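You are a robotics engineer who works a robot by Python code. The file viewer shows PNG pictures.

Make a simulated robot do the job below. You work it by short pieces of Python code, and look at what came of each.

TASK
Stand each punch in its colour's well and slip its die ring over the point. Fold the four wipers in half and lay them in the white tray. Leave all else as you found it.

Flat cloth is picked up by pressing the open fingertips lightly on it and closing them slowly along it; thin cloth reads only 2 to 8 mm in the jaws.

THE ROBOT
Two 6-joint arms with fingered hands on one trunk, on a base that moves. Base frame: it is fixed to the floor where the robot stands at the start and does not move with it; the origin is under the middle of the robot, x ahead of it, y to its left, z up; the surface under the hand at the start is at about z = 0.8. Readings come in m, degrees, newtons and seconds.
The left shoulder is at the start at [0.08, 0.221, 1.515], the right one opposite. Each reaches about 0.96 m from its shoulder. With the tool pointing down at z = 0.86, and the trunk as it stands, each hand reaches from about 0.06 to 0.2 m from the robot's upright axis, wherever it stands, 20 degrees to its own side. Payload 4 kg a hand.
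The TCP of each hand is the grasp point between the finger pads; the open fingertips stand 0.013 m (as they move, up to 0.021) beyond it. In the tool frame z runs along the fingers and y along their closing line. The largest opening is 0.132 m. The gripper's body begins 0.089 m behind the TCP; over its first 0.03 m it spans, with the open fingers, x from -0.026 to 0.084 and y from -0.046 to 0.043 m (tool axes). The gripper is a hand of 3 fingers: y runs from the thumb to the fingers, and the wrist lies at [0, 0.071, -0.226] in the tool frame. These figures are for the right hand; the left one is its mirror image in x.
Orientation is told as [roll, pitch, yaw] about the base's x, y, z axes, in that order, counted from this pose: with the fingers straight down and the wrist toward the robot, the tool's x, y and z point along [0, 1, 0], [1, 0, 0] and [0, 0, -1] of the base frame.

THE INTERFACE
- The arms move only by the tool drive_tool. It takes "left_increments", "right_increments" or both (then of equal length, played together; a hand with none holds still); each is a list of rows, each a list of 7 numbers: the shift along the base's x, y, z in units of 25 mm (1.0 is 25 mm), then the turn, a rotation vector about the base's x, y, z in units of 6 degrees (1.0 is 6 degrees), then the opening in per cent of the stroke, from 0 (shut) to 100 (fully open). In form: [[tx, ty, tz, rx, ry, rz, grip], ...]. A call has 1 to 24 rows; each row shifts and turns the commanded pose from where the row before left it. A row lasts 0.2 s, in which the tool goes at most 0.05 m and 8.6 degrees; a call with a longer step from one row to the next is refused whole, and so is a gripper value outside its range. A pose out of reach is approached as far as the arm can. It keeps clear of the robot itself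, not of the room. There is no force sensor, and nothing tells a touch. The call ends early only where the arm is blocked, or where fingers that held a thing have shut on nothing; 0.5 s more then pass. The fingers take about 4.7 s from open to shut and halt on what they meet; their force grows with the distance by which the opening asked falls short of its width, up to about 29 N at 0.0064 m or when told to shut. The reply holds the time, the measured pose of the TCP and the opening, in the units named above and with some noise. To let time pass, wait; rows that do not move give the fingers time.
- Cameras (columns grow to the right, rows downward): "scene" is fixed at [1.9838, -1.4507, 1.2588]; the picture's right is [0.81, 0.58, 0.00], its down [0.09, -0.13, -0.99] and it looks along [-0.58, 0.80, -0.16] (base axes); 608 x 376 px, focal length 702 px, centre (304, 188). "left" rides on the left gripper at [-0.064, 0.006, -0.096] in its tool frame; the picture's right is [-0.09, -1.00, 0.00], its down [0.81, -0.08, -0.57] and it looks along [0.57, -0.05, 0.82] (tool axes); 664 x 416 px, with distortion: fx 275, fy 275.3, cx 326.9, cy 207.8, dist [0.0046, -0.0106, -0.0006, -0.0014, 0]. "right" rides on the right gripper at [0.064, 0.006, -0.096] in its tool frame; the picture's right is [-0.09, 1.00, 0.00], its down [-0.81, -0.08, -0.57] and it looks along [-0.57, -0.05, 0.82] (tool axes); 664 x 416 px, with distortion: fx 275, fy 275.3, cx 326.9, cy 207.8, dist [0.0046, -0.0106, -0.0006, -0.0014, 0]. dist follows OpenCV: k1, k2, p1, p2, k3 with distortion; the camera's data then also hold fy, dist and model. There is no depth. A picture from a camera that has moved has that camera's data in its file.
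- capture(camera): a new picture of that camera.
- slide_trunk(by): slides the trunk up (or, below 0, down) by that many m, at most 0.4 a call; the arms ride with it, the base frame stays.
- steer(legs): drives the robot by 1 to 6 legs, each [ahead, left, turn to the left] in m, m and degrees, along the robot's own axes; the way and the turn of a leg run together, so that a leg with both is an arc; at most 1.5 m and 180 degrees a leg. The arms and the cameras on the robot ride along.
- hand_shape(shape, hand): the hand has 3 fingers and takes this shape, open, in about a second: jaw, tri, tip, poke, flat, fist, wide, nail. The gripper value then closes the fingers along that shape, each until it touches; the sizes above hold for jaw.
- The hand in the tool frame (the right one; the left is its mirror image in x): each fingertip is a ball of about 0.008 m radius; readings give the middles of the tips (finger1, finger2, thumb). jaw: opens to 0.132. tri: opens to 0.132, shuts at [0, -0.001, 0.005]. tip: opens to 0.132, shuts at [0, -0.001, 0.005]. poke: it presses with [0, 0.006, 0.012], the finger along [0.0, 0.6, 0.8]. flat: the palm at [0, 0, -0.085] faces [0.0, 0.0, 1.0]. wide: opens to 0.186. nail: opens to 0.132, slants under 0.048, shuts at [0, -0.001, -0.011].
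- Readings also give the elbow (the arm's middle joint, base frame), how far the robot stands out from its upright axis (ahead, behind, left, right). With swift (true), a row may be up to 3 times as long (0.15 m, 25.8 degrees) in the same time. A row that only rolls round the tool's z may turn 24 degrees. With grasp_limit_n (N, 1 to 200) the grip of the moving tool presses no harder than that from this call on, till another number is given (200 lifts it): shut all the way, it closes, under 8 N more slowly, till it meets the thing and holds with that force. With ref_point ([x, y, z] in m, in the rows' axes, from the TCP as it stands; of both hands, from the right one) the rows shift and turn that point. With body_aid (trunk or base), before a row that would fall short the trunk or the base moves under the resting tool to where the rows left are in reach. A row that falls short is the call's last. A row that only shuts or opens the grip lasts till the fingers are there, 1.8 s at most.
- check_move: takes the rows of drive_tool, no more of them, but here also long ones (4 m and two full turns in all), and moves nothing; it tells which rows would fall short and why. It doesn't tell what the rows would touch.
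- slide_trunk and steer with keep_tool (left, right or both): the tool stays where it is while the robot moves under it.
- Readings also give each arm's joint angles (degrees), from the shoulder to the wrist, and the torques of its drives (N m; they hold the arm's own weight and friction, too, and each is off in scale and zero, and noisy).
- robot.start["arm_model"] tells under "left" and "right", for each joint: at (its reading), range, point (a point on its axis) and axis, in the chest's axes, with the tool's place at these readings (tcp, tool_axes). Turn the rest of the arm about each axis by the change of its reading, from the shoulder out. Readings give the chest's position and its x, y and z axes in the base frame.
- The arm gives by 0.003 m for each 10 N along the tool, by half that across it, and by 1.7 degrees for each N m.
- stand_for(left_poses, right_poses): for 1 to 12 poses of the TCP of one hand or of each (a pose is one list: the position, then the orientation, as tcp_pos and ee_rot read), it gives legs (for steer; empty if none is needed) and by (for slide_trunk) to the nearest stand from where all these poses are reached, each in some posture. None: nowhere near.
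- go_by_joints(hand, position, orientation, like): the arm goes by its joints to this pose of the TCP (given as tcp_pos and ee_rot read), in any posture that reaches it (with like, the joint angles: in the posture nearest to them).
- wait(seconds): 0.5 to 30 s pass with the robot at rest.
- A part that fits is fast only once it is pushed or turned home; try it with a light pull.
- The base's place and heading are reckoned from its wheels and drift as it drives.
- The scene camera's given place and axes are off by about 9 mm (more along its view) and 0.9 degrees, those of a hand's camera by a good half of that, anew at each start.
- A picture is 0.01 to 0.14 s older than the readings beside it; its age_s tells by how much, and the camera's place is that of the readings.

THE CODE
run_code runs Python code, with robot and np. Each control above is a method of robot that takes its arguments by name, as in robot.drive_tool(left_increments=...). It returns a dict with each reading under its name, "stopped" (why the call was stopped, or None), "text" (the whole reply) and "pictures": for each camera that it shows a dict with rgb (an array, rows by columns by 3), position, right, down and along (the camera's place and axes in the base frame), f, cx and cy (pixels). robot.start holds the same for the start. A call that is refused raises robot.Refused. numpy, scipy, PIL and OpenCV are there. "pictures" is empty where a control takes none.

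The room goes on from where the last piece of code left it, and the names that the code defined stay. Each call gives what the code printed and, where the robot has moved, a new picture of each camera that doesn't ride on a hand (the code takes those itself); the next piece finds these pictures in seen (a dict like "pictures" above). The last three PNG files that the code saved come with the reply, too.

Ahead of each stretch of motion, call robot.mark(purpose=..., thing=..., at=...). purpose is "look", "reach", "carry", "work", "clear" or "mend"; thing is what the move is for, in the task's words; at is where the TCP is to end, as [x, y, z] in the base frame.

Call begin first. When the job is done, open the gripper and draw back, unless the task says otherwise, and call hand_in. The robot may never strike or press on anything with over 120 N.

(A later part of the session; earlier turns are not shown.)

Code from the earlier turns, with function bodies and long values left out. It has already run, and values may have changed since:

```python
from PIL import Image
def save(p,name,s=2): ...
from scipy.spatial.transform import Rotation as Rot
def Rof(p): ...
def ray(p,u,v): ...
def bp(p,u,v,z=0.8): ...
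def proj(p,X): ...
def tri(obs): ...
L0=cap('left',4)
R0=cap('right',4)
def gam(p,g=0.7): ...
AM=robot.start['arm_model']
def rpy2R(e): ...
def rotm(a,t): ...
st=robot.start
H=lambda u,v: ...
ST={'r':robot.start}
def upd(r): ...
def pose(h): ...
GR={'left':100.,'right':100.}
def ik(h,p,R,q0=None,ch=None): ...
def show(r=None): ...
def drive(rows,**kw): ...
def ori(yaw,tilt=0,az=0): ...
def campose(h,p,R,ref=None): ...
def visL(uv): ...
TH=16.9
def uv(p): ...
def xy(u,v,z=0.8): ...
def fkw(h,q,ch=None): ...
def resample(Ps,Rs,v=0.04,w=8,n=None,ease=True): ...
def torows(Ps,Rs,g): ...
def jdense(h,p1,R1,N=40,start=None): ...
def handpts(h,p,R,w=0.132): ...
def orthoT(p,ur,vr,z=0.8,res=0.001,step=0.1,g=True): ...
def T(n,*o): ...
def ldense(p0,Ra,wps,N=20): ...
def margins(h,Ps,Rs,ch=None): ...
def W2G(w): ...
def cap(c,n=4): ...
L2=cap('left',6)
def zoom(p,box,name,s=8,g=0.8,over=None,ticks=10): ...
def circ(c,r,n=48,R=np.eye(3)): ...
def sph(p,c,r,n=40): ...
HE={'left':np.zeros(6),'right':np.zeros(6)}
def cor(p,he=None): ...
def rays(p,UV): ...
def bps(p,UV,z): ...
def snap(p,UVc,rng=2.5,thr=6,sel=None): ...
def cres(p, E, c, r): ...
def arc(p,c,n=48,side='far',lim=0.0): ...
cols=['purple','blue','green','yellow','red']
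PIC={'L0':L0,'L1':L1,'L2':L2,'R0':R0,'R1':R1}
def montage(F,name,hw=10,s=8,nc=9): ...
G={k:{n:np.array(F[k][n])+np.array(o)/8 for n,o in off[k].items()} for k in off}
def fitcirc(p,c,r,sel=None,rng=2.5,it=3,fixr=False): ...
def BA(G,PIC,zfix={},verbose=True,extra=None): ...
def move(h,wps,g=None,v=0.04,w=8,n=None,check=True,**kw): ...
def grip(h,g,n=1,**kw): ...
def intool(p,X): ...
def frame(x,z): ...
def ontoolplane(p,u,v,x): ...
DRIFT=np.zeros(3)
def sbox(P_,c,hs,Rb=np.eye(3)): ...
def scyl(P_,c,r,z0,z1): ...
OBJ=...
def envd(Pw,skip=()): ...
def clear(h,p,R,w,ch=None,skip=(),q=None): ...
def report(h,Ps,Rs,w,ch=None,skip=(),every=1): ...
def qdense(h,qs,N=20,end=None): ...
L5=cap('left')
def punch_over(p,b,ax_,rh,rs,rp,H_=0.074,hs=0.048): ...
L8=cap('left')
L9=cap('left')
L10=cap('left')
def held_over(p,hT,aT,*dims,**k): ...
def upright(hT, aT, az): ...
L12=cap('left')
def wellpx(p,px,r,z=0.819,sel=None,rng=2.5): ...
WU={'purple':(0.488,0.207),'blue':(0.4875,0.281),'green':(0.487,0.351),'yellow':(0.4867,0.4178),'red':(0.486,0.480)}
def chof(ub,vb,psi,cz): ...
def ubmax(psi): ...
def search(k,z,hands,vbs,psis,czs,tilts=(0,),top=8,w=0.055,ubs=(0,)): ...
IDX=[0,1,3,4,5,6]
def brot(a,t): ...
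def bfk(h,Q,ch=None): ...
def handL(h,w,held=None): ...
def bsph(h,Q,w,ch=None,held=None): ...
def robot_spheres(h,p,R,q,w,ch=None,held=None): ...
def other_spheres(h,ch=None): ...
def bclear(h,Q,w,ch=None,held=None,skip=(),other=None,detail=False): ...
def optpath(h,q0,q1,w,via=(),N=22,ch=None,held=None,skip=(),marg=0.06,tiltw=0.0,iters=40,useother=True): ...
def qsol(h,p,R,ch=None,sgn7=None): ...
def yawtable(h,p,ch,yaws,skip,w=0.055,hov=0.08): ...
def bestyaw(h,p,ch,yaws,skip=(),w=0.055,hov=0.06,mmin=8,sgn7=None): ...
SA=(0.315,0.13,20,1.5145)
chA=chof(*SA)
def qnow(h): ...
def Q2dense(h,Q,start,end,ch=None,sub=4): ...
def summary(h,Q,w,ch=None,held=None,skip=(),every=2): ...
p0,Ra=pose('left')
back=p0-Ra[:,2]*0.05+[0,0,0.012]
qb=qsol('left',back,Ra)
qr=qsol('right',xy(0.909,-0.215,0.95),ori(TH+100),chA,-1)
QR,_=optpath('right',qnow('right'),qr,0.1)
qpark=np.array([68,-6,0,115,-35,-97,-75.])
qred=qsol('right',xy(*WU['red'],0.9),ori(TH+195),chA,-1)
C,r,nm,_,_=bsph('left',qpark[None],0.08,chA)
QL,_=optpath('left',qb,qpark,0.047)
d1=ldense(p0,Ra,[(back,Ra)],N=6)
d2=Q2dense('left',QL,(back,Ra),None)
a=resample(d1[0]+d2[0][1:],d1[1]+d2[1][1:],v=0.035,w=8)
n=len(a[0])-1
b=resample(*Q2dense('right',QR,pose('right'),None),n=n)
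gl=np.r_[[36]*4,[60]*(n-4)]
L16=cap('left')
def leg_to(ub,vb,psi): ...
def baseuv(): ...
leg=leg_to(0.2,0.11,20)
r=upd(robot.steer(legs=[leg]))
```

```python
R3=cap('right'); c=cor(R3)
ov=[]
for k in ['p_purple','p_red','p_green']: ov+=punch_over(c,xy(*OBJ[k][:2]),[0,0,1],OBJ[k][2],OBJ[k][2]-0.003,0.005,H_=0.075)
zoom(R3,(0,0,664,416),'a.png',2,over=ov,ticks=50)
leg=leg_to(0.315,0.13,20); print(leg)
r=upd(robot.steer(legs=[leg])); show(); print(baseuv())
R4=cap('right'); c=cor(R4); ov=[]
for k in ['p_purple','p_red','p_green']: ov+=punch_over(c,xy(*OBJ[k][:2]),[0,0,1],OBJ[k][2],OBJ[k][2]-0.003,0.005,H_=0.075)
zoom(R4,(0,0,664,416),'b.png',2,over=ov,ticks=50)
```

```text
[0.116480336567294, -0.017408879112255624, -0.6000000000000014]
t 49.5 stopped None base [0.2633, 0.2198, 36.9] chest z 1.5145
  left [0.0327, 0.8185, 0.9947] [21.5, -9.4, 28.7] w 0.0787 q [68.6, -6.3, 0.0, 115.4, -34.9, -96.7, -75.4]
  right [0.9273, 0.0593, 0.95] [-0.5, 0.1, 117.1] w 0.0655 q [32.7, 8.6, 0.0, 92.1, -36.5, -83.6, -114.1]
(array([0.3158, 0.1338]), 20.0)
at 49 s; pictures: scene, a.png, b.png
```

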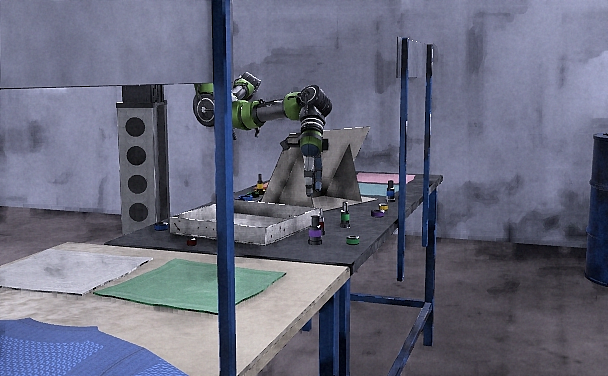

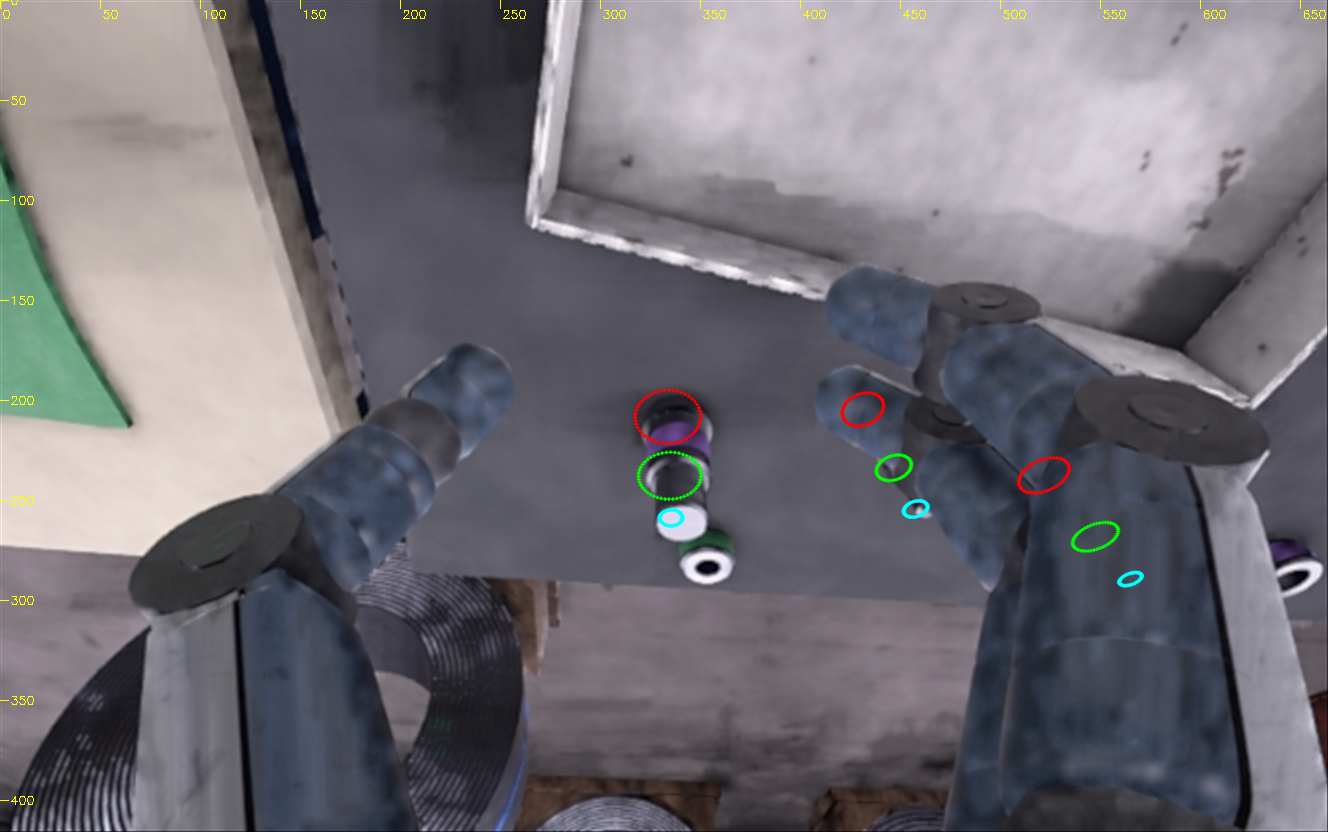

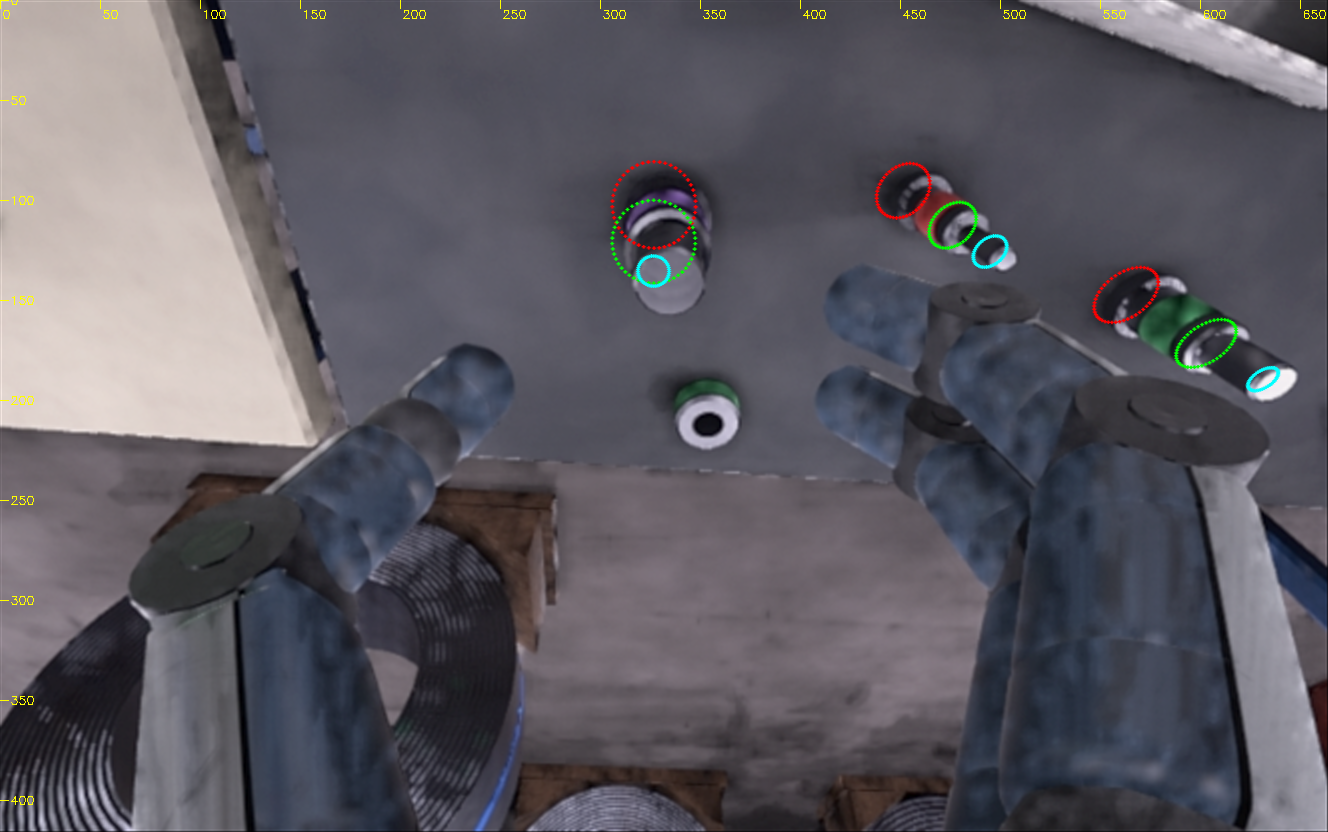

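```python
PIC.update(R3=R3,R4=R4); R0['tcp']=np.array(st['right_tcp_pos']);R0['R']=rpy2R(st['right_ee_rot'])
FF={'k1':{'L0':H(203,452),'R0':H(1192,416)},'d1':{'L0':H(258,334),'R0':H(1105,297)},'kt':{'L0':H(1045,563),'R0':H(220,541)},
'k1b':{'L2':H(231,446),'R4':H(1165,411)},'d1b':{'L2':H(373,336),'R4':H(985,298)},'ktb':{'L2':H(1048,563),'R4':H(217,541)},'d2b':{'L2':H(407,441),'R4':H(950,412)}}
montage(FF,'a.png',hw=26,s=5,nc=6)
```

```text
at 49 s; pictures: a.png
```

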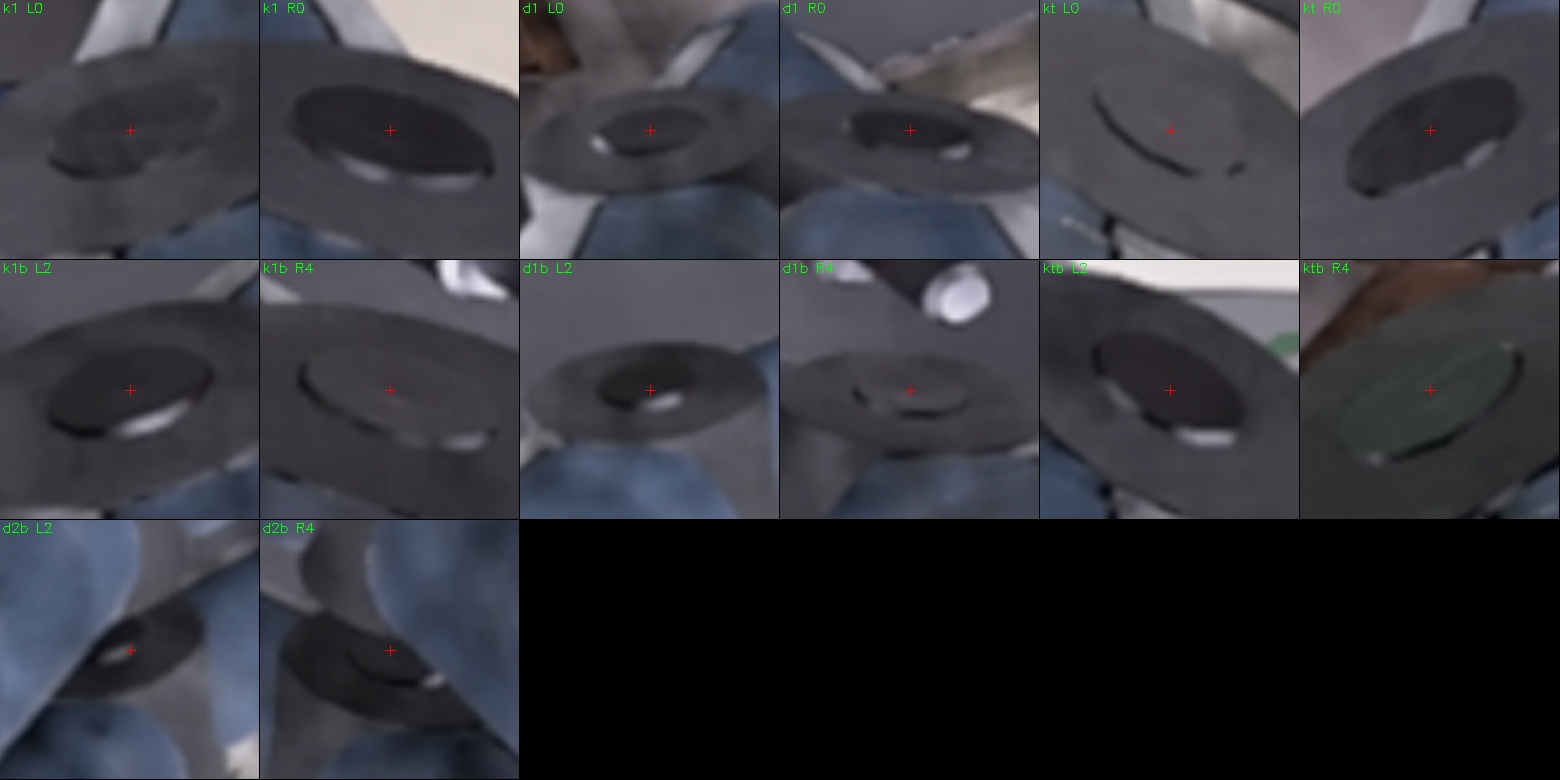

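```python
fo={'k1':((4,-2),(2,1),-0.023),'d1':((2,-3),(0,-1),-0.022),'kt':((-2,-7),(5,1),-0.011),'k1b':((0,-4),(7,0),-0.023),'d1b':((-3,-6),(2,1),-0.022),'ktb':((-2,-6),(-2,8),-0.011)}
def mirror_res(he):
    r=[]
    for k,(ol,orr,x) in fo.items():
        nl,nr=list(FF[k]); pl,pr=PIC[nl],PIC[nr]; cl=cor(pl,he['left']); cr=cor(pr,he['right'])
        o=intool(pl,cl['position']); d=pl['R'].T@ray(cl,*(np.array(FF[k][nl])+np.array(ol)/5)); X=o+d*(x-o[0])/d[0]
        e=proj(cr,pr['tcp']+pr['R']@(X*[-1,1,1]))-(np.array(FF[k][nr])+np.array(orr)/5); r+=list(e/[2.5,1.5])
    return r
print(np.round(mirror_res(HE),1))
he,XL=BA(G,PIC,zfix={'plateBR':(0.802,0.002),'rivetNR':(0.808,0.003)},extra=mirror_res); print(np.round(mirror_res(he),1))
zoom(R4,(290,70,380,230),'a.png',7); zoom(R4,(430,70,664,215),'b.png',6)
```

```text
[-8.6  8.7 -5.5  6.9 -1.7  7.  -3.9 -1.9 -2.7 -0.9 -0.2 -0.7]
cost 87.31882771182359 164 111
left deg [-0.404  -0.1023 -0.0315] mm [ 0.8665 -1.3951 -8.0291] sd [0.1321 0.1224 0.1192] [0.7281 0.7583 1.1629]
right deg [-0.0896  0.2938 -0.3077] mm [-4.3324  2.7776  1.4719] sd [0.1794 0.1865 0.139 ] [0.8947 0.9521 1.1416]
rivetNR [0.3864 0.3008 0.8086] [0.4572 0.1754 0.8086] [[0.2, -0.4], [0.2, 0.5]]
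plateBR [0.6847 0.3222 0.8026] [0.7488 0.1092 0.8026] [[-0.2, 0.2], [-0.1, -0.1], [0.1, -0.1]]
symY [0.543  0.49   0.8597] [0.6619 0.311  0.8597] [[0.3, 0.0], [-0.1, -0.0], [-0.1, -0.1]]
symR [0.5472 0.5223 0.8597] [0.6754 0.3407 0.8597] [[0.2, -0.1], [0.1, 0.1], [-0.1, 0.0]]
trayFL [0.795  0.2733 0.8493] [0.8401 0.0303 0.8493] [[0.0, -0.2], [0.3, 0.0], [0.4, 0.2]]
trayNR [ 0.5259 -0.0844  0.8489] [ 0.4787 -0.2336  0.8489] [[0.2, 0.6], [0.2, -0.9], [0.4, 0.6]]
trayFR [ 0.8417 -0.041   0.8468] [ 0.7934 -0.2839  0.8468] [[-0.0, 0.5], [0.0, -0.3], [0.2, -0.4]]
bluering [ 0.4652 -0.0645  0.8188] [ 0.4264 -0.1969  0.8188] [[-0.0, 0.9], [0.6, 0.4]]
whiteC [ 0.7021 -0.3102  0.8027] [ 0.5816 -0.5009  0.8027] [[0.2, 0.5], [0.2, -0.7], [0.2, 0.5]]
redring [ 0.6744 -0.1494  0.8182] [ 0.6019 -0.339   0.8182] [[0.2, 0.6], [0.2, -0.6]]
greenP [0.885  0.282  0.8735] [0.9288 0.0125 0.8735] [[-0.2, 0.3], [-0.1, -0.8]]
redP [0.8863 0.1539 0.8741] [ 0.8928 -0.1104  0.8741] [[-0.1, 0.2], [0.1, -0.4]]
spot2 [0.6189 0.0857 0.8038] [ 0.6171 -0.0979  0.8038] [[0.4, -0.0], [-0.2, 0.2], [0.2, -0.7]]
spot3 [0.6211 0.0798 0.8097] [ 0.6175 -0.1042  0.8097] [[0.2, -0.4], [0.3, 0.4]]
w_purple [0.4052 0.3399 0.8229] [0.4865 0.2075 0.8229] [[0.1, -0.3], [0.2, 0.3]]
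w_blue [0.3832 0.4106 0.8229] [0.486  0.2815 0.8229] [[0.1, -0.2], [0.0, 0.3]]
w_yellow [0.3431 0.5407 0.8229] [0.4855 0.4176 0.8229] [[-0.2, 0.1], [0.1, -0.1]]
w_green [0.3626 0.4774 0.8229] [0.4857 0.3514 0.8229] [[0.1, -0.1], [-0.1, 0.2]]
trayNL [0.4801 0.2286 0.8505] [0.5259 0.0791 0.8505] [[0.3, 0.1], [0.5, 0.4]]
[-2.5  4.7 -1.6  3.6 -0.7  4.9  1.9 -5.8  0.7 -4.   0.8 -2.9]
at 49 s; pictures: a.png, b.png
```

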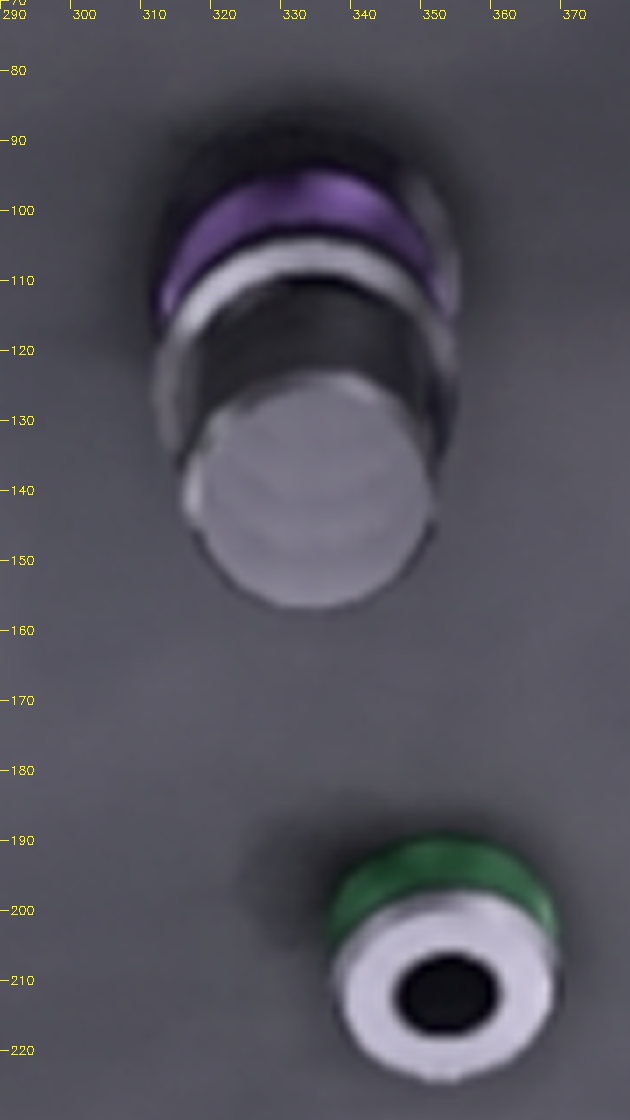

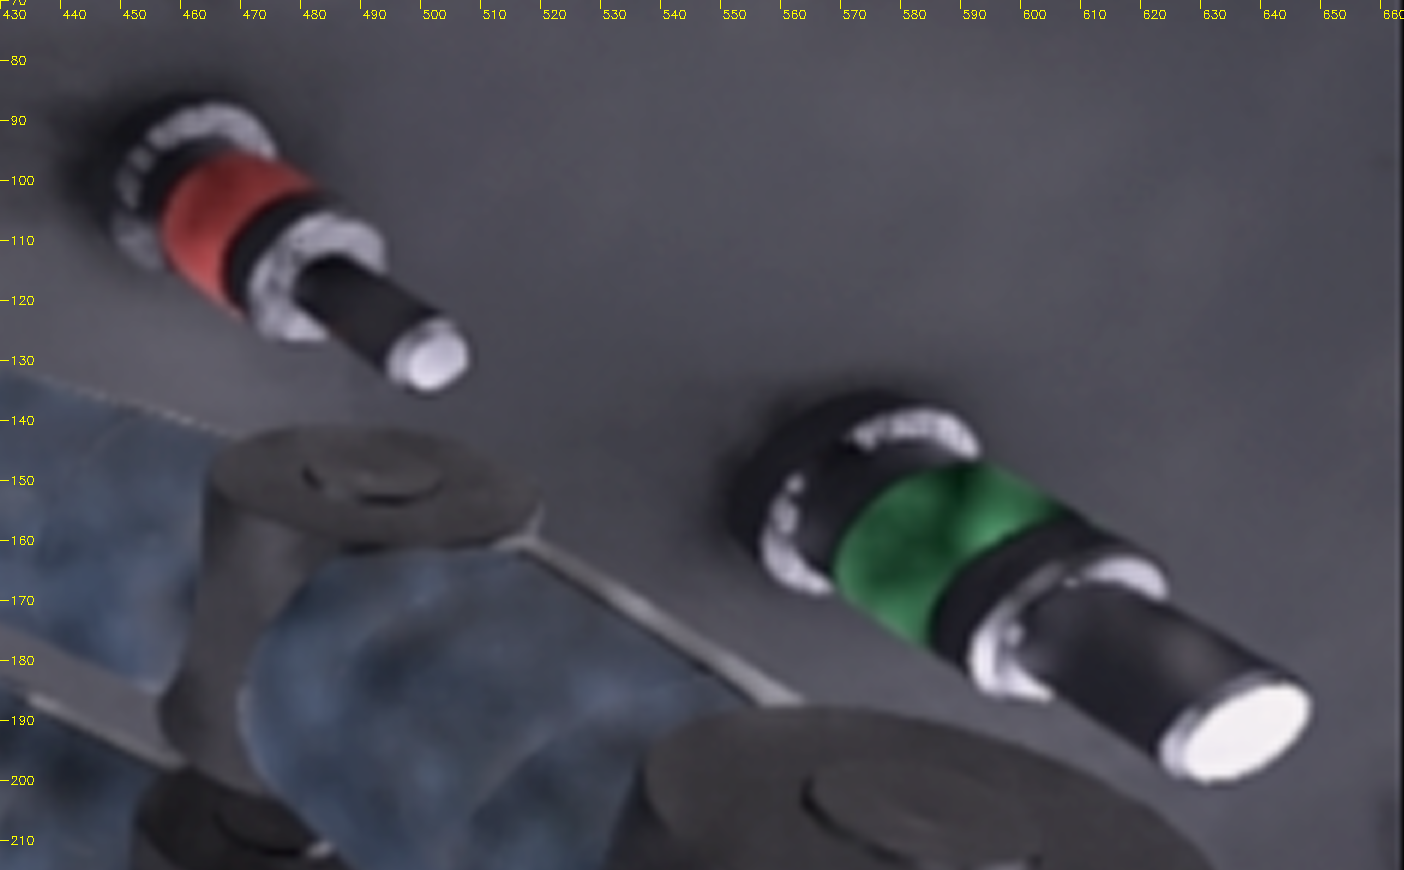

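```python
for n,p in [('L0',L0),('L2',L2),('L5',L5),('L12',L12),('R0',R0),('R3',R3),('R4',R4)]: print(n,intool(p,p['position']),p['R'].T@p['along'],p['R'].T@p['right'])
CT={}
for h,ps in [('left',[L2,L5,L12,L8,L9,L10]),('right',[R3,R4])]:
    CT[h]=(np.mean([intool(p,p['position']) for p in ps],0),Rot.from_matrix([p['R'].T@Rof(p) for p in ps]).mean().as_matrix())
def settool(p):
    t,Rr=CT[p['cam']]; u_,_,vt=np.linalg.svd(Rof(p)); p['R']=(u_@vt)@Rr.T; p['tcp']=p['position']-p['R']@t
for p in PIC.values(): settool(p)
print(np.round(mirror_res(HE),1))
he,XL=BA(G,PIC,zfix={'plateBR':(0.802,0.002),'rivetNR':(0.808,0.003)},extra=mirror_res,verbose=True); print(np.round(mirror_res(he),1))
```

```text
L0 [-0.0634  0.0048 -0.0967] [ 0.5724 -0.0534  0.8183] [-0.0911 -0.9959 -0.0012]
L2 [-0.0649  0.0057 -0.0962] [ 0.5722 -0.0525  0.8184] [-0.0906 -0.9959 -0.0005]
L5 [-0.0641  0.0071 -0.0963] [ 0.5727 -0.0522  0.8181] [-0.092  -0.9958  0.001 ]
L12 [-0.0632  0.007  -0.0969] [ 0.5721 -0.054   0.8184] [-0.0915 -0.9958 -0.0018]
R0 [ 0.0641  0.0072 -0.0966] [-0.5718 -0.0543  0.8186] [-0.0936  0.9956  0.0008]
R3 [ 0.0622  0.0058 -0.0965] [-0.5718 -0.0531  0.8187] [-0.0933  0.9957 -0.0005]
R4 [ 0.0622  0.0059 -0.0965] [-0.5724 -0.0536  0.8182] [-0.0939  0.9956 -0.0005]
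[-0.4  1.   0.   1.   1.5  1.4 -1.7  0.4 -1.1  0.8  2.   0.7]
cost 21.415033297369654 164 111
left deg [-0.3448 -0.1314 -0.0702] mm [ 1.3798 -1.0364 -7.0231] sd [0.13   0.1206 0.0985] [0.7181 0.708  1.0688]
right deg [-0.1415  0.1045 -0.4105] mm [-2.2362  2.0591  1.7454] sd [0.155  0.1714 0.1096] [0.8198 0.6557 1.0041]
rivetNR [0.3869 0.301  0.8084] [0.4577 0.1756 0.8084] [[0.1, -0.6], [0.4, 0.6]]
plateBR [0.6848 0.3224 0.8022] [0.7489 0.1094 0.8022] [[-0.2, 0.2], [-0.2, -0.3], [0.1, 0.1]]
symY [0.5436 0.4903 0.8589] [0.6626 0.3111 0.8589] [[0.2, -0.1], [0.1, 0.2], [-0.1, 0.0]]
symR [0.5478 0.5226 0.8589] [0.6761 0.3408 0.8589] [[0.1, -0.2], [0.3, 0.4], [-0.1, 0.2]]
trayFL [0.7949 0.2736 0.8488] [0.8401 0.0307 0.8488] [[0.0, -0.3], [0.3, -0.1], [0.4, 0.5]]
trayNR [ 0.5263 -0.0837  0.8486] [ 0.4792 -0.2331  0.8486] [[-0.3, 0.1], [-0.2, -0.4], [0.1, 0.6]]
trayFR [ 0.8418 -0.0406  0.8466] [ 0.7936 -0.2835  0.8466] [[-0.2, 0.3], [0.0, -0.1], [0.2, -0.5]]
bluering [ 0.4657 -0.064   0.8186] [ 0.4269 -0.1966  0.8186] [[-0.3, 0.5], [0.3, 0.5]]
whiteC [ 0.7025 -0.3098  0.8023] [ 0.5821 -0.5007  0.8023] [[0.1, 0.5], [0.2, -0.6], [-0.0, 0.5]]
redring [ 0.6749 -0.1488  0.8178] [ 0.6025 -0.3386  0.8178] [[-0.1, 0.4], [0.1, -0.4]]
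greenP [0.8847 0.2822 0.8732] [0.9286 0.0129 0.8732] [[-0.3, 0.3], [-0.2, -0.9]]
redP [0.8868 0.1544 0.873 ] [ 0.8934 -0.1101  0.873 ] [[-0.2, 0.0], [0.1, -0.3]]
spot2 [0.6194 0.086  0.8032] [ 0.6177 -0.0978  0.8032] [[0.4, -0.3], [-0.3, 0.3], [0.0, -0.3]]
spot3 [0.624  0.0791 0.8075] [ 0.6201 -0.1058  0.8075] [[0.1, -0.6], [0.2, 0.5]]
w_purple [0.4057 0.3403 0.8224] [0.4871 0.2076 0.8224] [[-0.0, -0.4], [0.3, 0.4]]
w_blue [0.3838 0.4109 0.8224] [0.4867 0.2816 0.8224] [[-0.0, -0.4], [0.3, 0.3]]
w_yellow [0.3437 0.5407 0.8224] [0.486  0.4174 0.8224] [[-0.3, 0.1], [-0.1, -0.3]]
w_green [0.3631 0.4776 0.8224] [0.4863 0.3514 0.8224] [[-0.0, -0.2], [0.2, 0.3]]
trayNL [0.4793 0.229  0.8517] [0.5252 0.0798 0.8517] [[0.3, 0.3], [0.1, 0.1]]
[ 0.6  0.2  0.7  0.  -0.   0.6 -0.8 -0.4 -0.8 -0.1  0.5 -0.2]
at 49 s; pictures: none, as the robot has not moved
```

```python
CT['left']=(np.array([-0.064,0.0063,-0.0964]),CT['left'][1]); CT['right']=(np.array([0.064,0.0063,-0.0964]),CT['right'][1])
for p in PIC.values(): settool(p)
he,XL=BA(G,PIC,zfix={'plateBR':(0.802,0.002),'rivetNR':(0.808,0.003)},extra=mirror_res,verbose=False); HE.update(he); print(np.round(mirror_res(he),1),HE)
_cap=cap
def cap(c,n=4):
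    p=_cap(c,n)
    if c!='scene': settool(p)
    return p
c=cor(R4); PZ=0.8755
PP={'purple':bp(c,334.2,140.6,PZ),'red':bp(c,502.8,129.6,PZ),'green':bp(c,637.2,192,PZ)}
DIM={'purple':(0.018,0.015,0.0112),'blue':(0.016,0.0132,0.0092),'green':(0.0143,0.0115,0.0073),'yellow':(0.0125,0.0098,0.0055),'red':(0.0107,0.008,0.0037)}
for k in PP: print(k,PP[k],uv(PP[k]),uv(PP[k])[:2]-OBJ['p_'+k][:2])
print(tri([(cor(R3),340.5,261.5),(c,334.2,140.6)]),tri([(cor(R3),353.3,283.5),(c,353.7,212)]))
ov=sum([punch_over(c,np.r_[PP[k][:2],0.8],[0,0,1],*DIM[k],H_=0.0745,hs=0.047) for k in PP],[])
tw=[R4['tcp']+R4['R']@t for t in R4['tips']]
zoom(R4,(200,70,460,230),'a.png',5,over=ov+[(sph(c,t,0.008),(255,255,0)) for t in tw]); zoom(R4,(430,70,664,215),'b.png',6,over=ov)
```

```text
[ 0.5  0.2  0.5  0.3  0.   0.6 -0.9 -0.4 -0.8  0.1  0.5 -0.1] {'left': array([-0.0065, -0.0025, -0.0016,  0.0013, -0.0011, -0.0079]), 'right': array([-0.0001,  0.0029, -0.007 , -0.003 ,  0.0038,  0.0019])}
purple [0.9355 0.0648 0.8755] [ 0.9139 -0.21    0.8755] [0.0049 0.005 ]
red [0.8882 0.1613 0.8755] [ 0.8967 -0.1039  0.8755] [0.0037 0.0061]
green [0.8864 0.2894 0.8755] [0.9322 0.0193 0.8755] [0.0032 0.0063]
(array([0.9356, 0.0648, 0.8753]), [array([0., 0.]), array([-0.1,  0. ])]) (array([1.0198, 0.1234, 0.8181]), [array([0.2, 0. ]), array([-0.3,  0. ])])
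at 49 s; pictures: a.png, b.png
```

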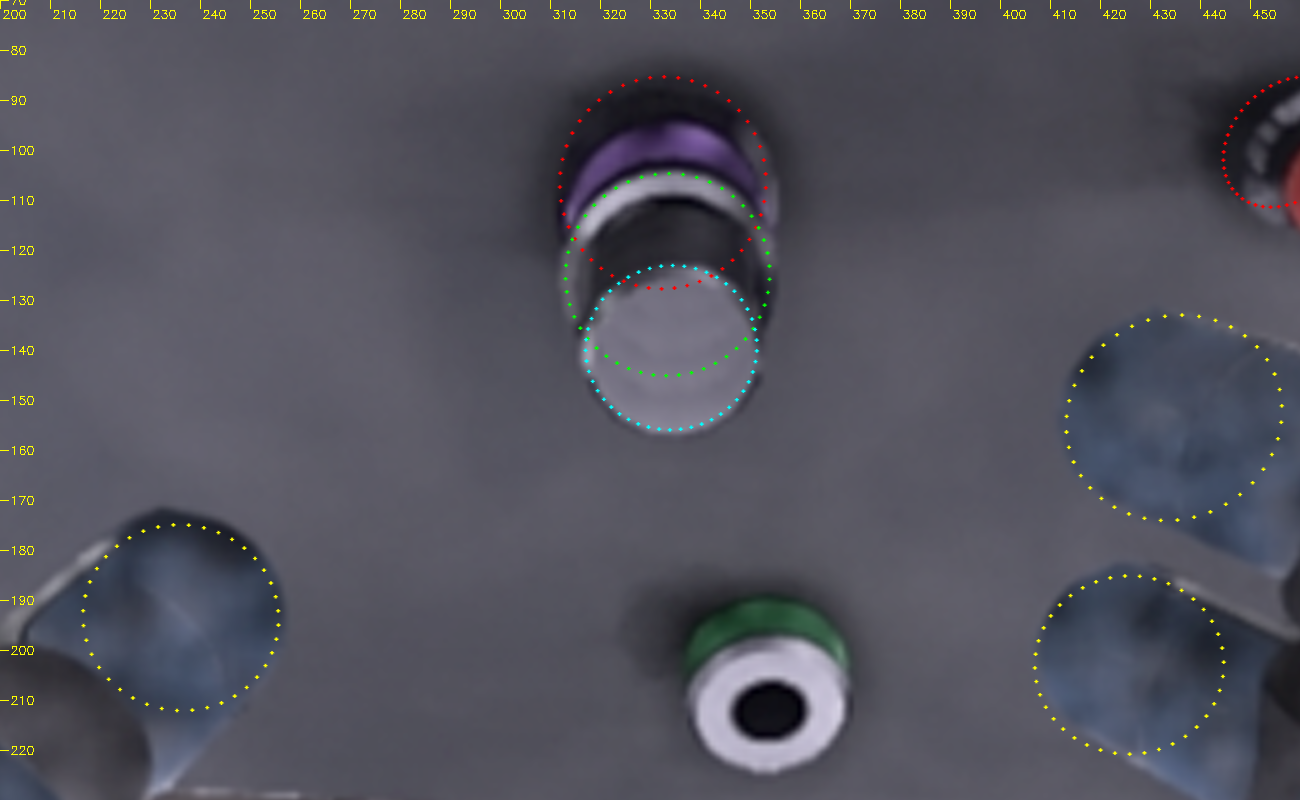

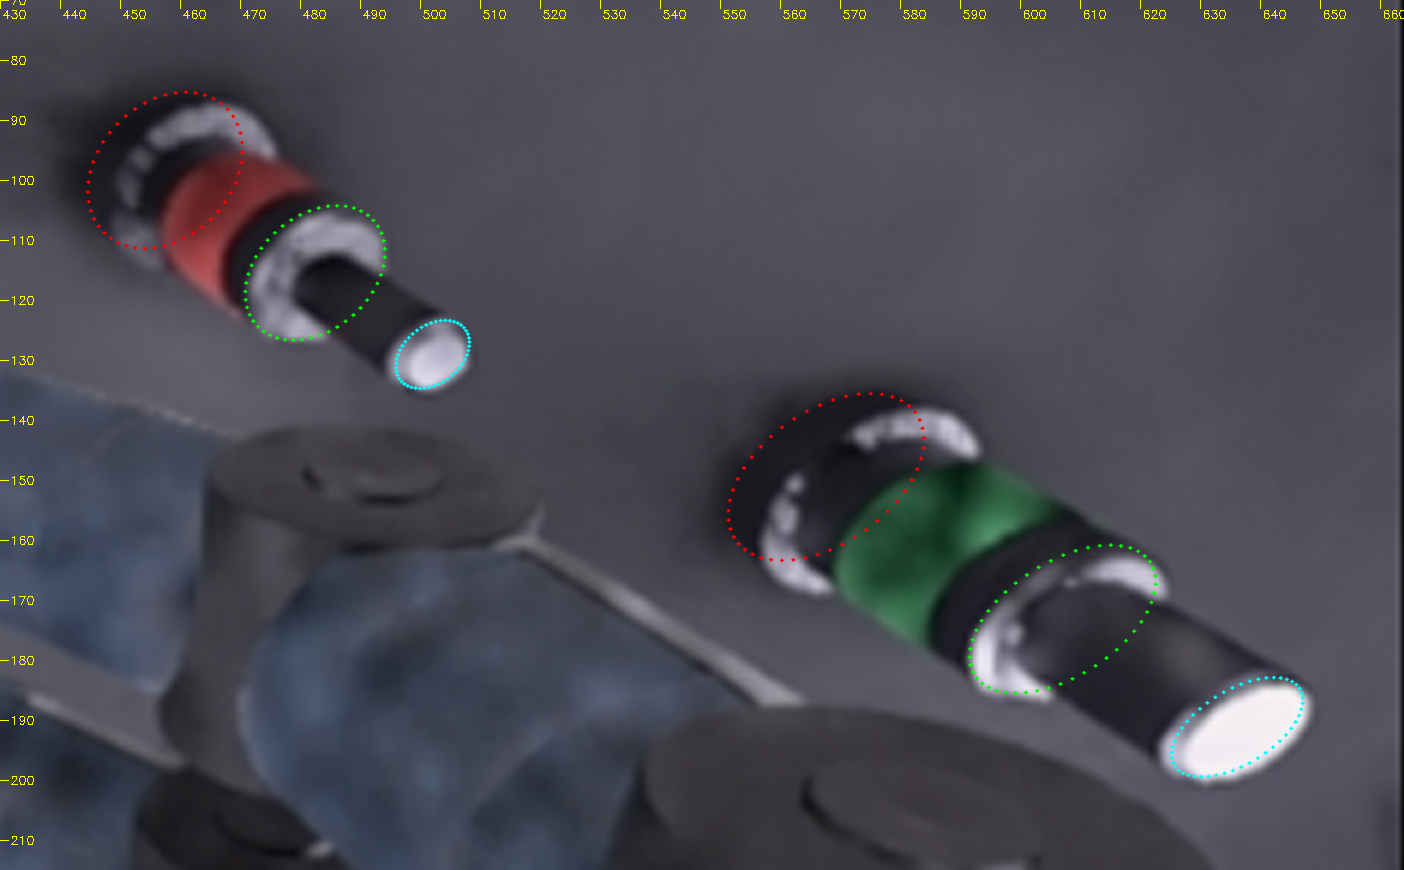

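```python
DRIFT=xy(0.0038,0.0058,0)
def campose_now(h):
    p=cap(h,1); return p['tcp'],p['R']
def vert(R):
    x=R[:,0].copy(); x[2]=0; return frame(x,[0,0,-1])
def moveto(h,wps,g=None,v=0.04,w=8,n=None,p=None,**kw):
    s=(p['tcp'],p['R']) if p is not None else campose_now(h)
    Ps,Rs=resample(*ldense(*s,wps),v=v,w=w,n=n); m=margins(h,Ps,Rs); assert m[1:].min()>1,m
    return drive({h:torows(Ps,Rs,GR[h] if g is None else g)},**kw)
def yoff(r): return (r+0.008-np.sqrt((r+0.008)**2-0.012**2))/2-0.00075
def pover(p,k,X,z0=0.8): return punch_over(cor(p),np.r_[X[:2],z0],[0,0,1],*DIM[k],H_=0.0745,hs=0.047)
Rg=vert(R4['R']); tg=np.r_[PP['purple'][:2],0.843]-Rg@[0,yoff(0.015),0]
robot.mark(purpose='reach',thing='purple punch',at=tg.tolist())
moveto('right',[(tg+[0,0,0.075],Rg),(tg+[0,0,0.05],Rg)],v=0.016,p=R4); show()
R5=cap('right'); print(R5['tcp']-tg); zoom(R5,(200,80,460,260),'a.png',5,over=pover(R5,'purple',PP['purple']))
```

```text
t 50.9 stopped None base [0.2633, 0.2198, 36.9] chest z 1.5145
  left [0.0338, 0.8192, 0.9946] [21.5, -9.3, 28.7] w 0.0787 q [68.6, -6.3, 0.0, 115.4, -34.9, -96.7, -75.4]
  right [0.9353, 0.0636, 0.8925] [0.1, 0.2, 117.1] w 0.0655 q [32.1, 10.2, 0.0, 80.5, -37.9, -76.4, -107.8]
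[0.0014 0.0001 0.0497]
at 51 s; pictures: scene, a.png
```

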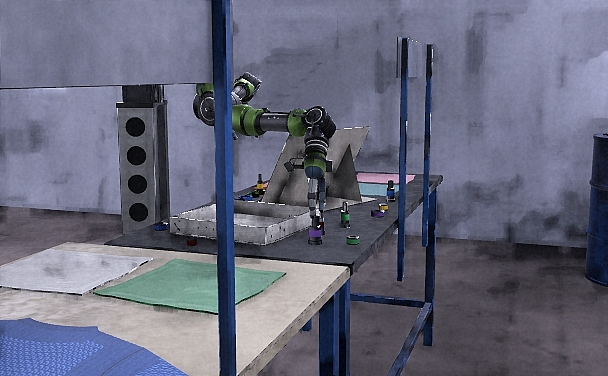

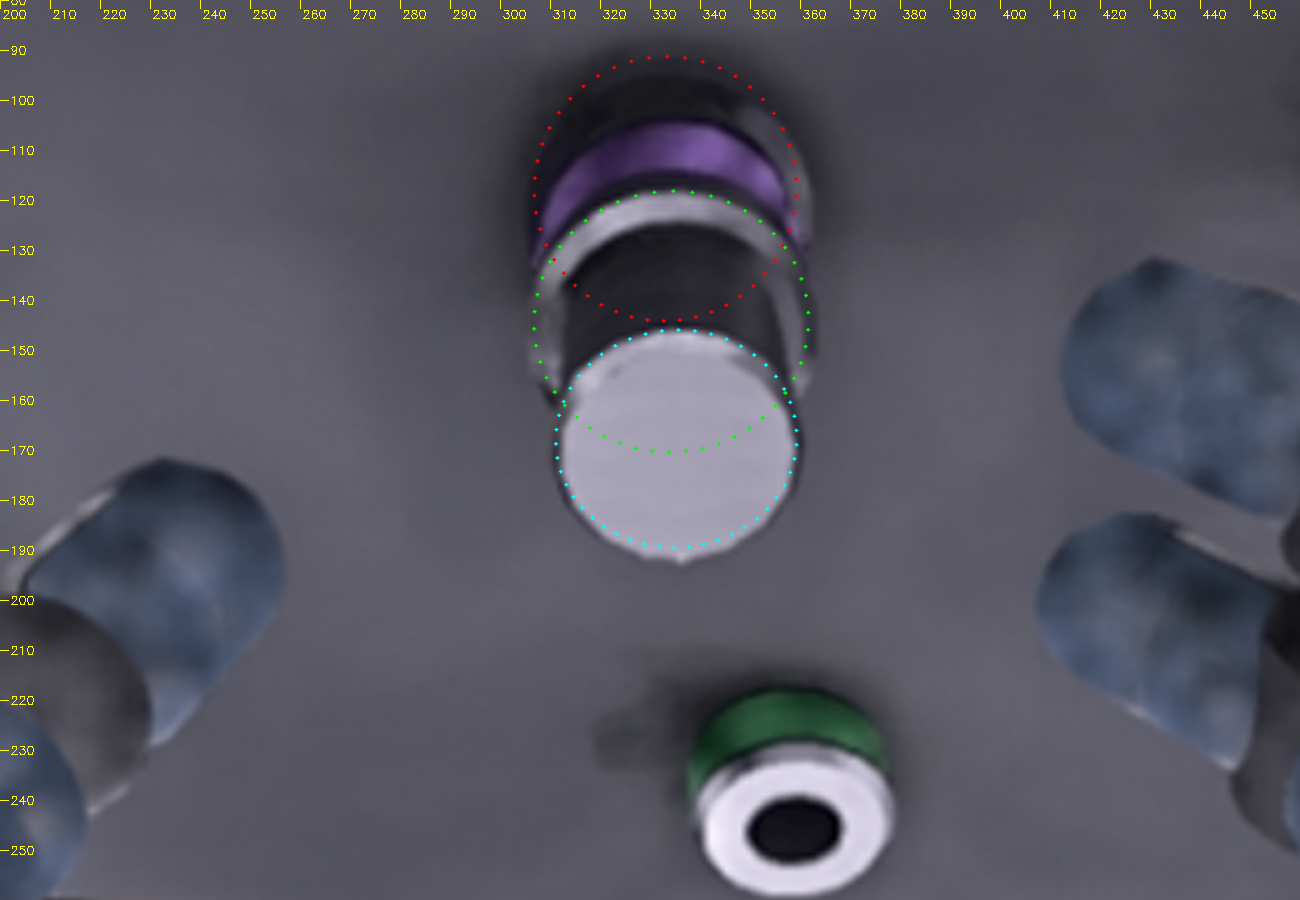

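```python
tg[2]=0.842
moveto('right',[(tg+[0,0,0.03],Rg),(tg,Rg)],v=0.012,p=R5); 
R6=cap('right'); print(R6['tcp']-tg); a_=zoom(R6,(240,100,440,300),None,4,over=pover(R6,'purple',PP['purple']))
d=intool(R6,np.r_[PP['purple'][:2],0.837]); print(d)
px=proj(cor(R6),np.r_[PP['purple'][:2],0.832]+R6['R'][:,0]*0.015); col=R6['rgb'][int(px[1]),int(px[0])]; print(px,col)
if abs(d[0])<0.002 and col[2]>col[1]+15:
    grip('right',0,grasp_limit_n=20); show(); print(ST['r']['right_fingertips'])
R7=cap('right'); b_=zoom(R7,(240,100,440,300),None,4,over=pover(R7,'purple',PP['purple']))
Image.fromarray(np.hstack([a_,b_])).save('a.png')
```

```text
[-0.0008 -0.0001 -0.0007]
[-0.0007  0.0007  0.0043]
[331.2118 150.402 ] [60 38 89]
t 55.4 stopped None base [0.2633, 0.2198, 36.9] chest z 1.5145
  left [0.034, 0.8192, 0.9947] [21.5, -9.3, 28.7] w 0.0787 q [68.6, -6.3, 0.0, 115.4, -34.9, -96.7, -75.4]
  right [0.9337, 0.0632, 0.8408] [-0.2, -0.4, 117.0] w 0.0255 q [32.5, 11.4, 0.0, 70.4, -38.9, -69.1, -102.3]
[[0.0121, 0.0175, 0.0047], [-0.0129, 0.0204, 0.0046], [-0.0008, -0.0212, 0.0033]]
at 55 s; pictures: scene, a.png
```

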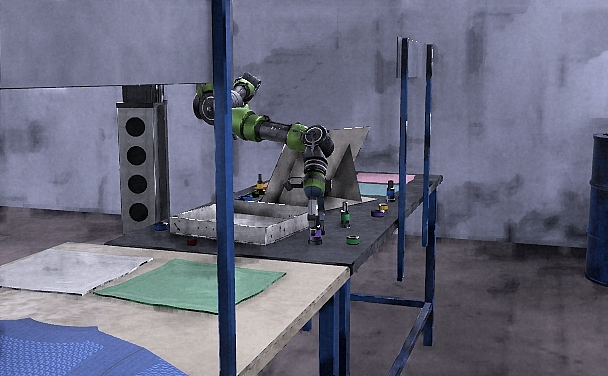

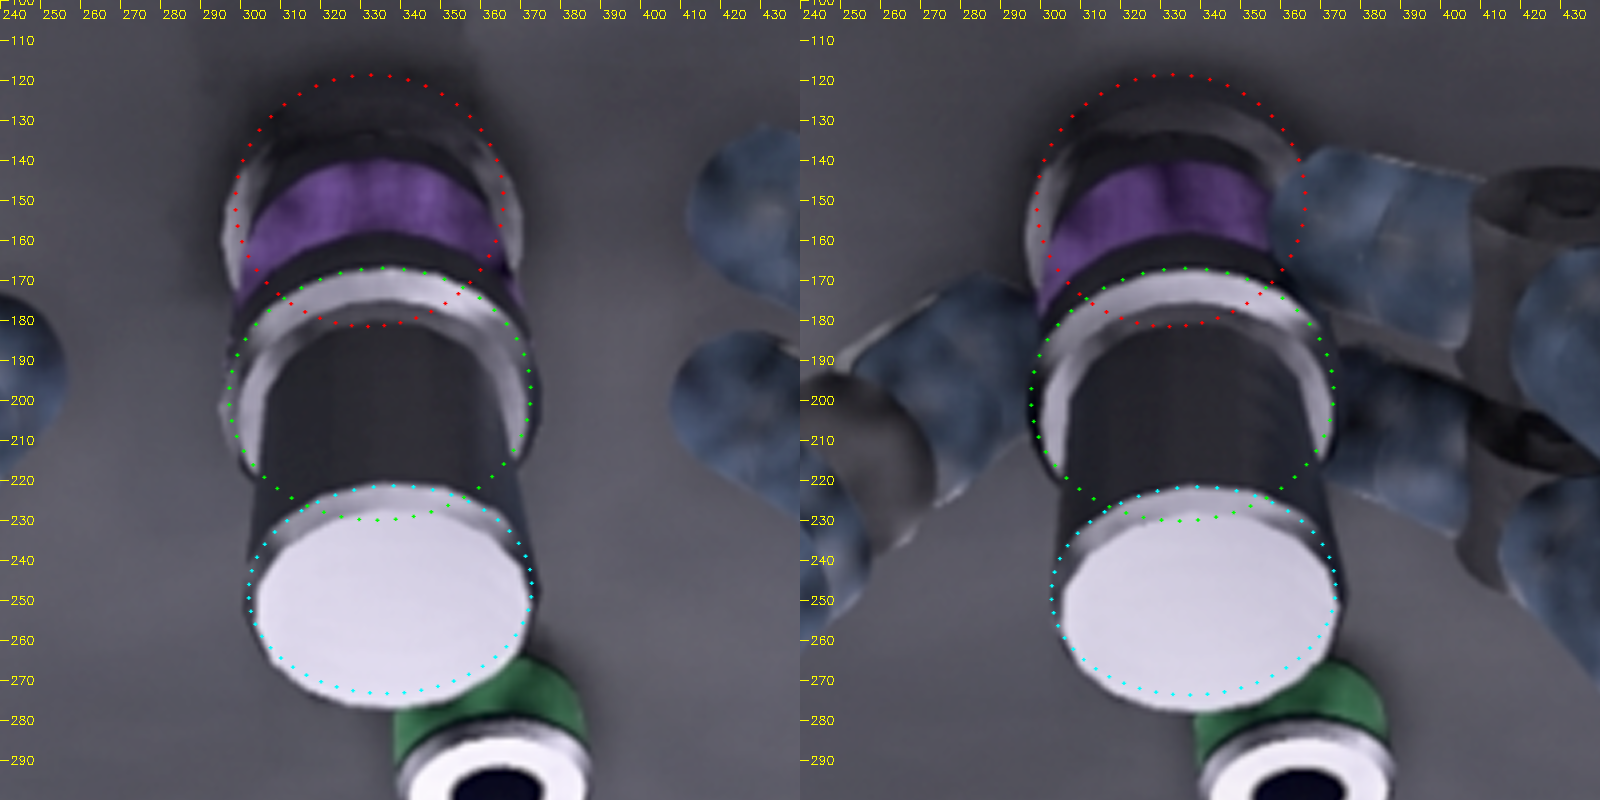

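```python
HT=intool(R7,np.r_[PP['purple'][:2],0.8]); AT=R7['R'].T@[0,0,1]; print(HT,AT)
robot.mark(purpose='carry',thing='purple punch',at=(xy(*WU['purple'],0.85)+DRIFT).tolist())
drive({'right':[[0,0,z,0,0,0,0] for z in (0.15,0.3,0.4,0.4)]}); show(); print(ST['r']['right_fingertips'])
R8=cap('right'); zoom(R8,(240,100,440,300),'a.png',4,over=held_over(R8,HT,AT,*DIM['purple'],H_=0.0745,hs=0.047))
def plan_to(h,p1,R1,w,up0=0.0,up1=0.0,held=None,skip=(),via=(),sgn7=None,tiltw=0.05,marg=0.06,start=None,verbose=True):
    p0,Ra=start or campose_now(h); pa=p0+[0,0,up0]; pb=np.array(p1)+[0,0,up1]
    qa=ik(h,pa,Ra)[0]; qb=qsol(h,pb,R1,None,sgn7)
    Q,cst=optpath(h,qa,qb,w,via=via,held=held,skip=skip,tiltw=tiltw,marg=marg)
    if verbose: summary(h,Q,w,held=held,skip=skip,every=3)
    Ps,Rs=Q2dense(h,Q,(pa,Ra),(pb,R1))
    if up0: d=ldense(p0,Ra,[(pa,Ra)],N=6); Ps=d[0][:-1]+Ps; Rs=d[1][:-1]+Rs
    if up1: d=ldense(pb,R1,[(p1,R1)],N=6); Ps=Ps+d[0][1:]; Rs=Rs+d[1][1:]
    return Ps,Rs
def uprightyaw(AT,yaw):
    R=ori(TH+yaw); a=R@AT; k=np.cross(a,[0,0,1]); return rotm(k,np.arcsin(np.linalg.norm(k)))@R
def heldsph(r): return [(0.03,r),(0.005,r),(-0.022,r*0.7)]
OBJ.pop('p_purple')
Rp=uprightyaw(AT,195); hov=xy(*WU['purple'],0.822+0.03)+DRIFT-Rp@HT
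D=plan_to('right',hov,Rp,0.03,up0=0.01,held=heldsph(0.018),sgn7=-1,start=(R8['tcp'],R8['R']))
```

```text
[-0.0005  0.0006  0.041 ] [-0.0034  0.0075 -1.    ]
t 56.7 stopped None base [0.2633, 0.2198, 36.9] chest z 1.5145
  left [0.0343, 0.8191, 0.9948] [21.6, -9.3, 28.7] w 0.0787 q [68.6, -6.3, 0.0, 115.4, -34.9, -96.7, -75.4]
  right [0.9333, 0.0634, 0.8722] [-0.2, -0.4, 117.1] w 0.0253 q [32.4, 10.2, 0.0, 77.4, -37.8, -73.6, -106.0]
[[0.0121, 0.0175, 0.0047], [-0.0129, 0.0204, 0.0046], [0.0001, -0.02, 0.0027]]
   [ 0.909 -0.217  0.882] tilt 0 (0.034, 'table', 'held') 40
   [ 0.861 -0.182  0.938] tilt 3 (0.059, 'p_red', 'held') 33
   [ 0.803 -0.115  0.959] tilt 6 (0.064, 'tray', 'held') 30
   [ 0.735 -0.045  0.961] tilt 6 (0.06, 'column', 'elbow') 26
   [0.665 0.017 0.961] tilt 5 (0.074, 'board', 'neck') 20
   [0.596 0.074 0.958] tilt 3 (0.062, 'tray', 'held') 18
   [0.536 0.134 0.938] tilt 2 (0.058, 'board', 'knuck') 22
   [0.492 0.207 0.893] tilt 0 (0.025, 'rack', 'held') 29
  min (0.025, 'rack', 'held') joint margin 17.6
at 57 s; pictures: scene, a.png
```

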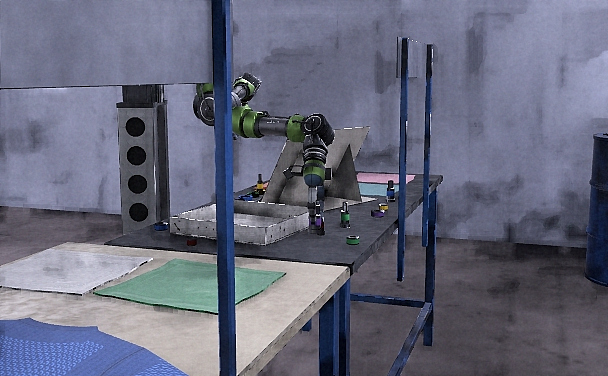

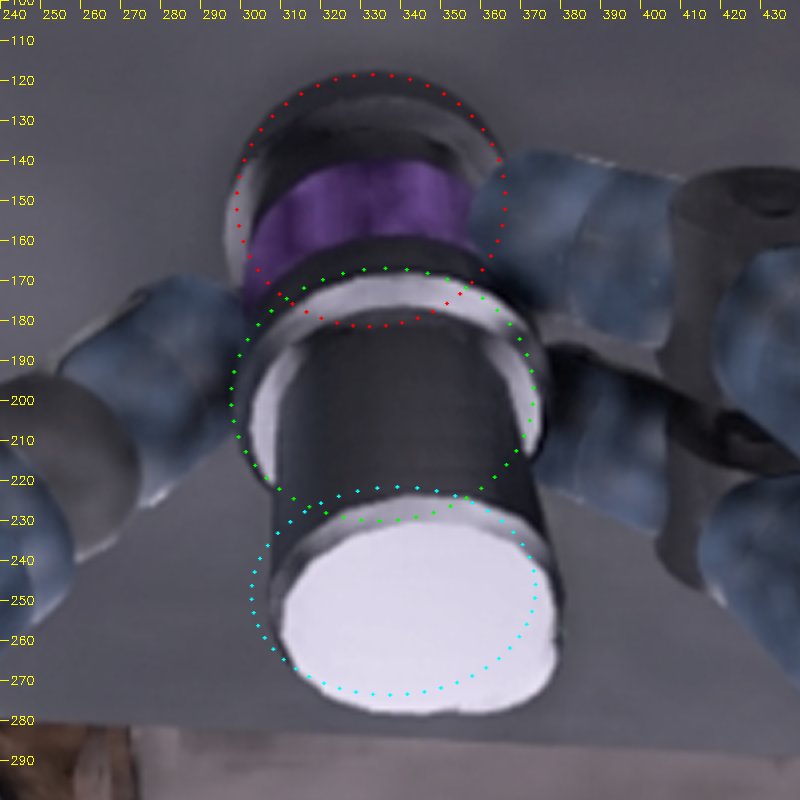

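```python
qpark2=np.array([92,22,0,80,-35,-92,-75.])
qred=qsol('right',xy(*WU['red'],0.9)+DRIFT,ori(TH+195),None,-1)
C,r,nm,P_,_=bsph('left',qpark2[None],0.08); print(uv(P_[0]),bclear('right',qred[None],0.04,other=(C[0],r),skip=['p_yellow','rack','table'],detail=True))
QL=np.linspace(qnow('left'),qpark2,10); print(min(bclear('left',QL,0.08,detail=True)))
a=resample(*D,v=0.035,w=7); n=len(a[0])-1; print(n)
b=resample(*Q2dense('left',QL,pose('left'),None),n=n)
drive({'right':torows(*a,0),'left':torows(*b,60)}); show(); print(ST['r']['right_fingertips'])
R9=cap('right'); c=cor(R9)
def wover(p,X,k): return [(proj(cor(p),circ(np.r_[X[:2],0.822],r)),(255,255,255)) for r in WR[k]]
WR={'purple':(0.0202,0.0262),'blue':(0.0184,0.0242),'green':(0.0166,0.0224),'yellow':(0.0148,0.0206),'red':(0.013,0.0187)}
ov=sum([wover(R9,xy(*WU[k])+DRIFT,k) for k in cols],[])
zoom(R9,(220,60,450,416),'a.png',4,over=held_over(R9,HT,AT,*DIM['purple'],H_=0.0745,hs=0.047)+ov)
```

```text
[0.0431 0.8849 0.9947] [(0.079, 'other', 'wrist')]
(0.116, 'column', 'elbow')
20
t 62.2 stopped None base [0.2633, 0.2198, 36.9] chest z 1.5145
  left [-0.2168, 0.8594, 0.9949] [18.7, -8.4, 50.1] w 0.0787 q [92.6, 21.7, 0.0, 80.9, -34.5, -92.1, -75.9]
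  right [0.4077, 0.3472, 0.8937] [-0.1, -0.4, -148.0] w 0.0246 q [-79.2, -20.9, 0.0, 112.1, -39.4, -87.1, -95.2]
[[0.0121, 0.0175, 0.0047], [-0.0129, 0.0204, 0.0046], [0.0001, -0.02, 0.0027]]
at 62 s; pictures: scene, a.png
```

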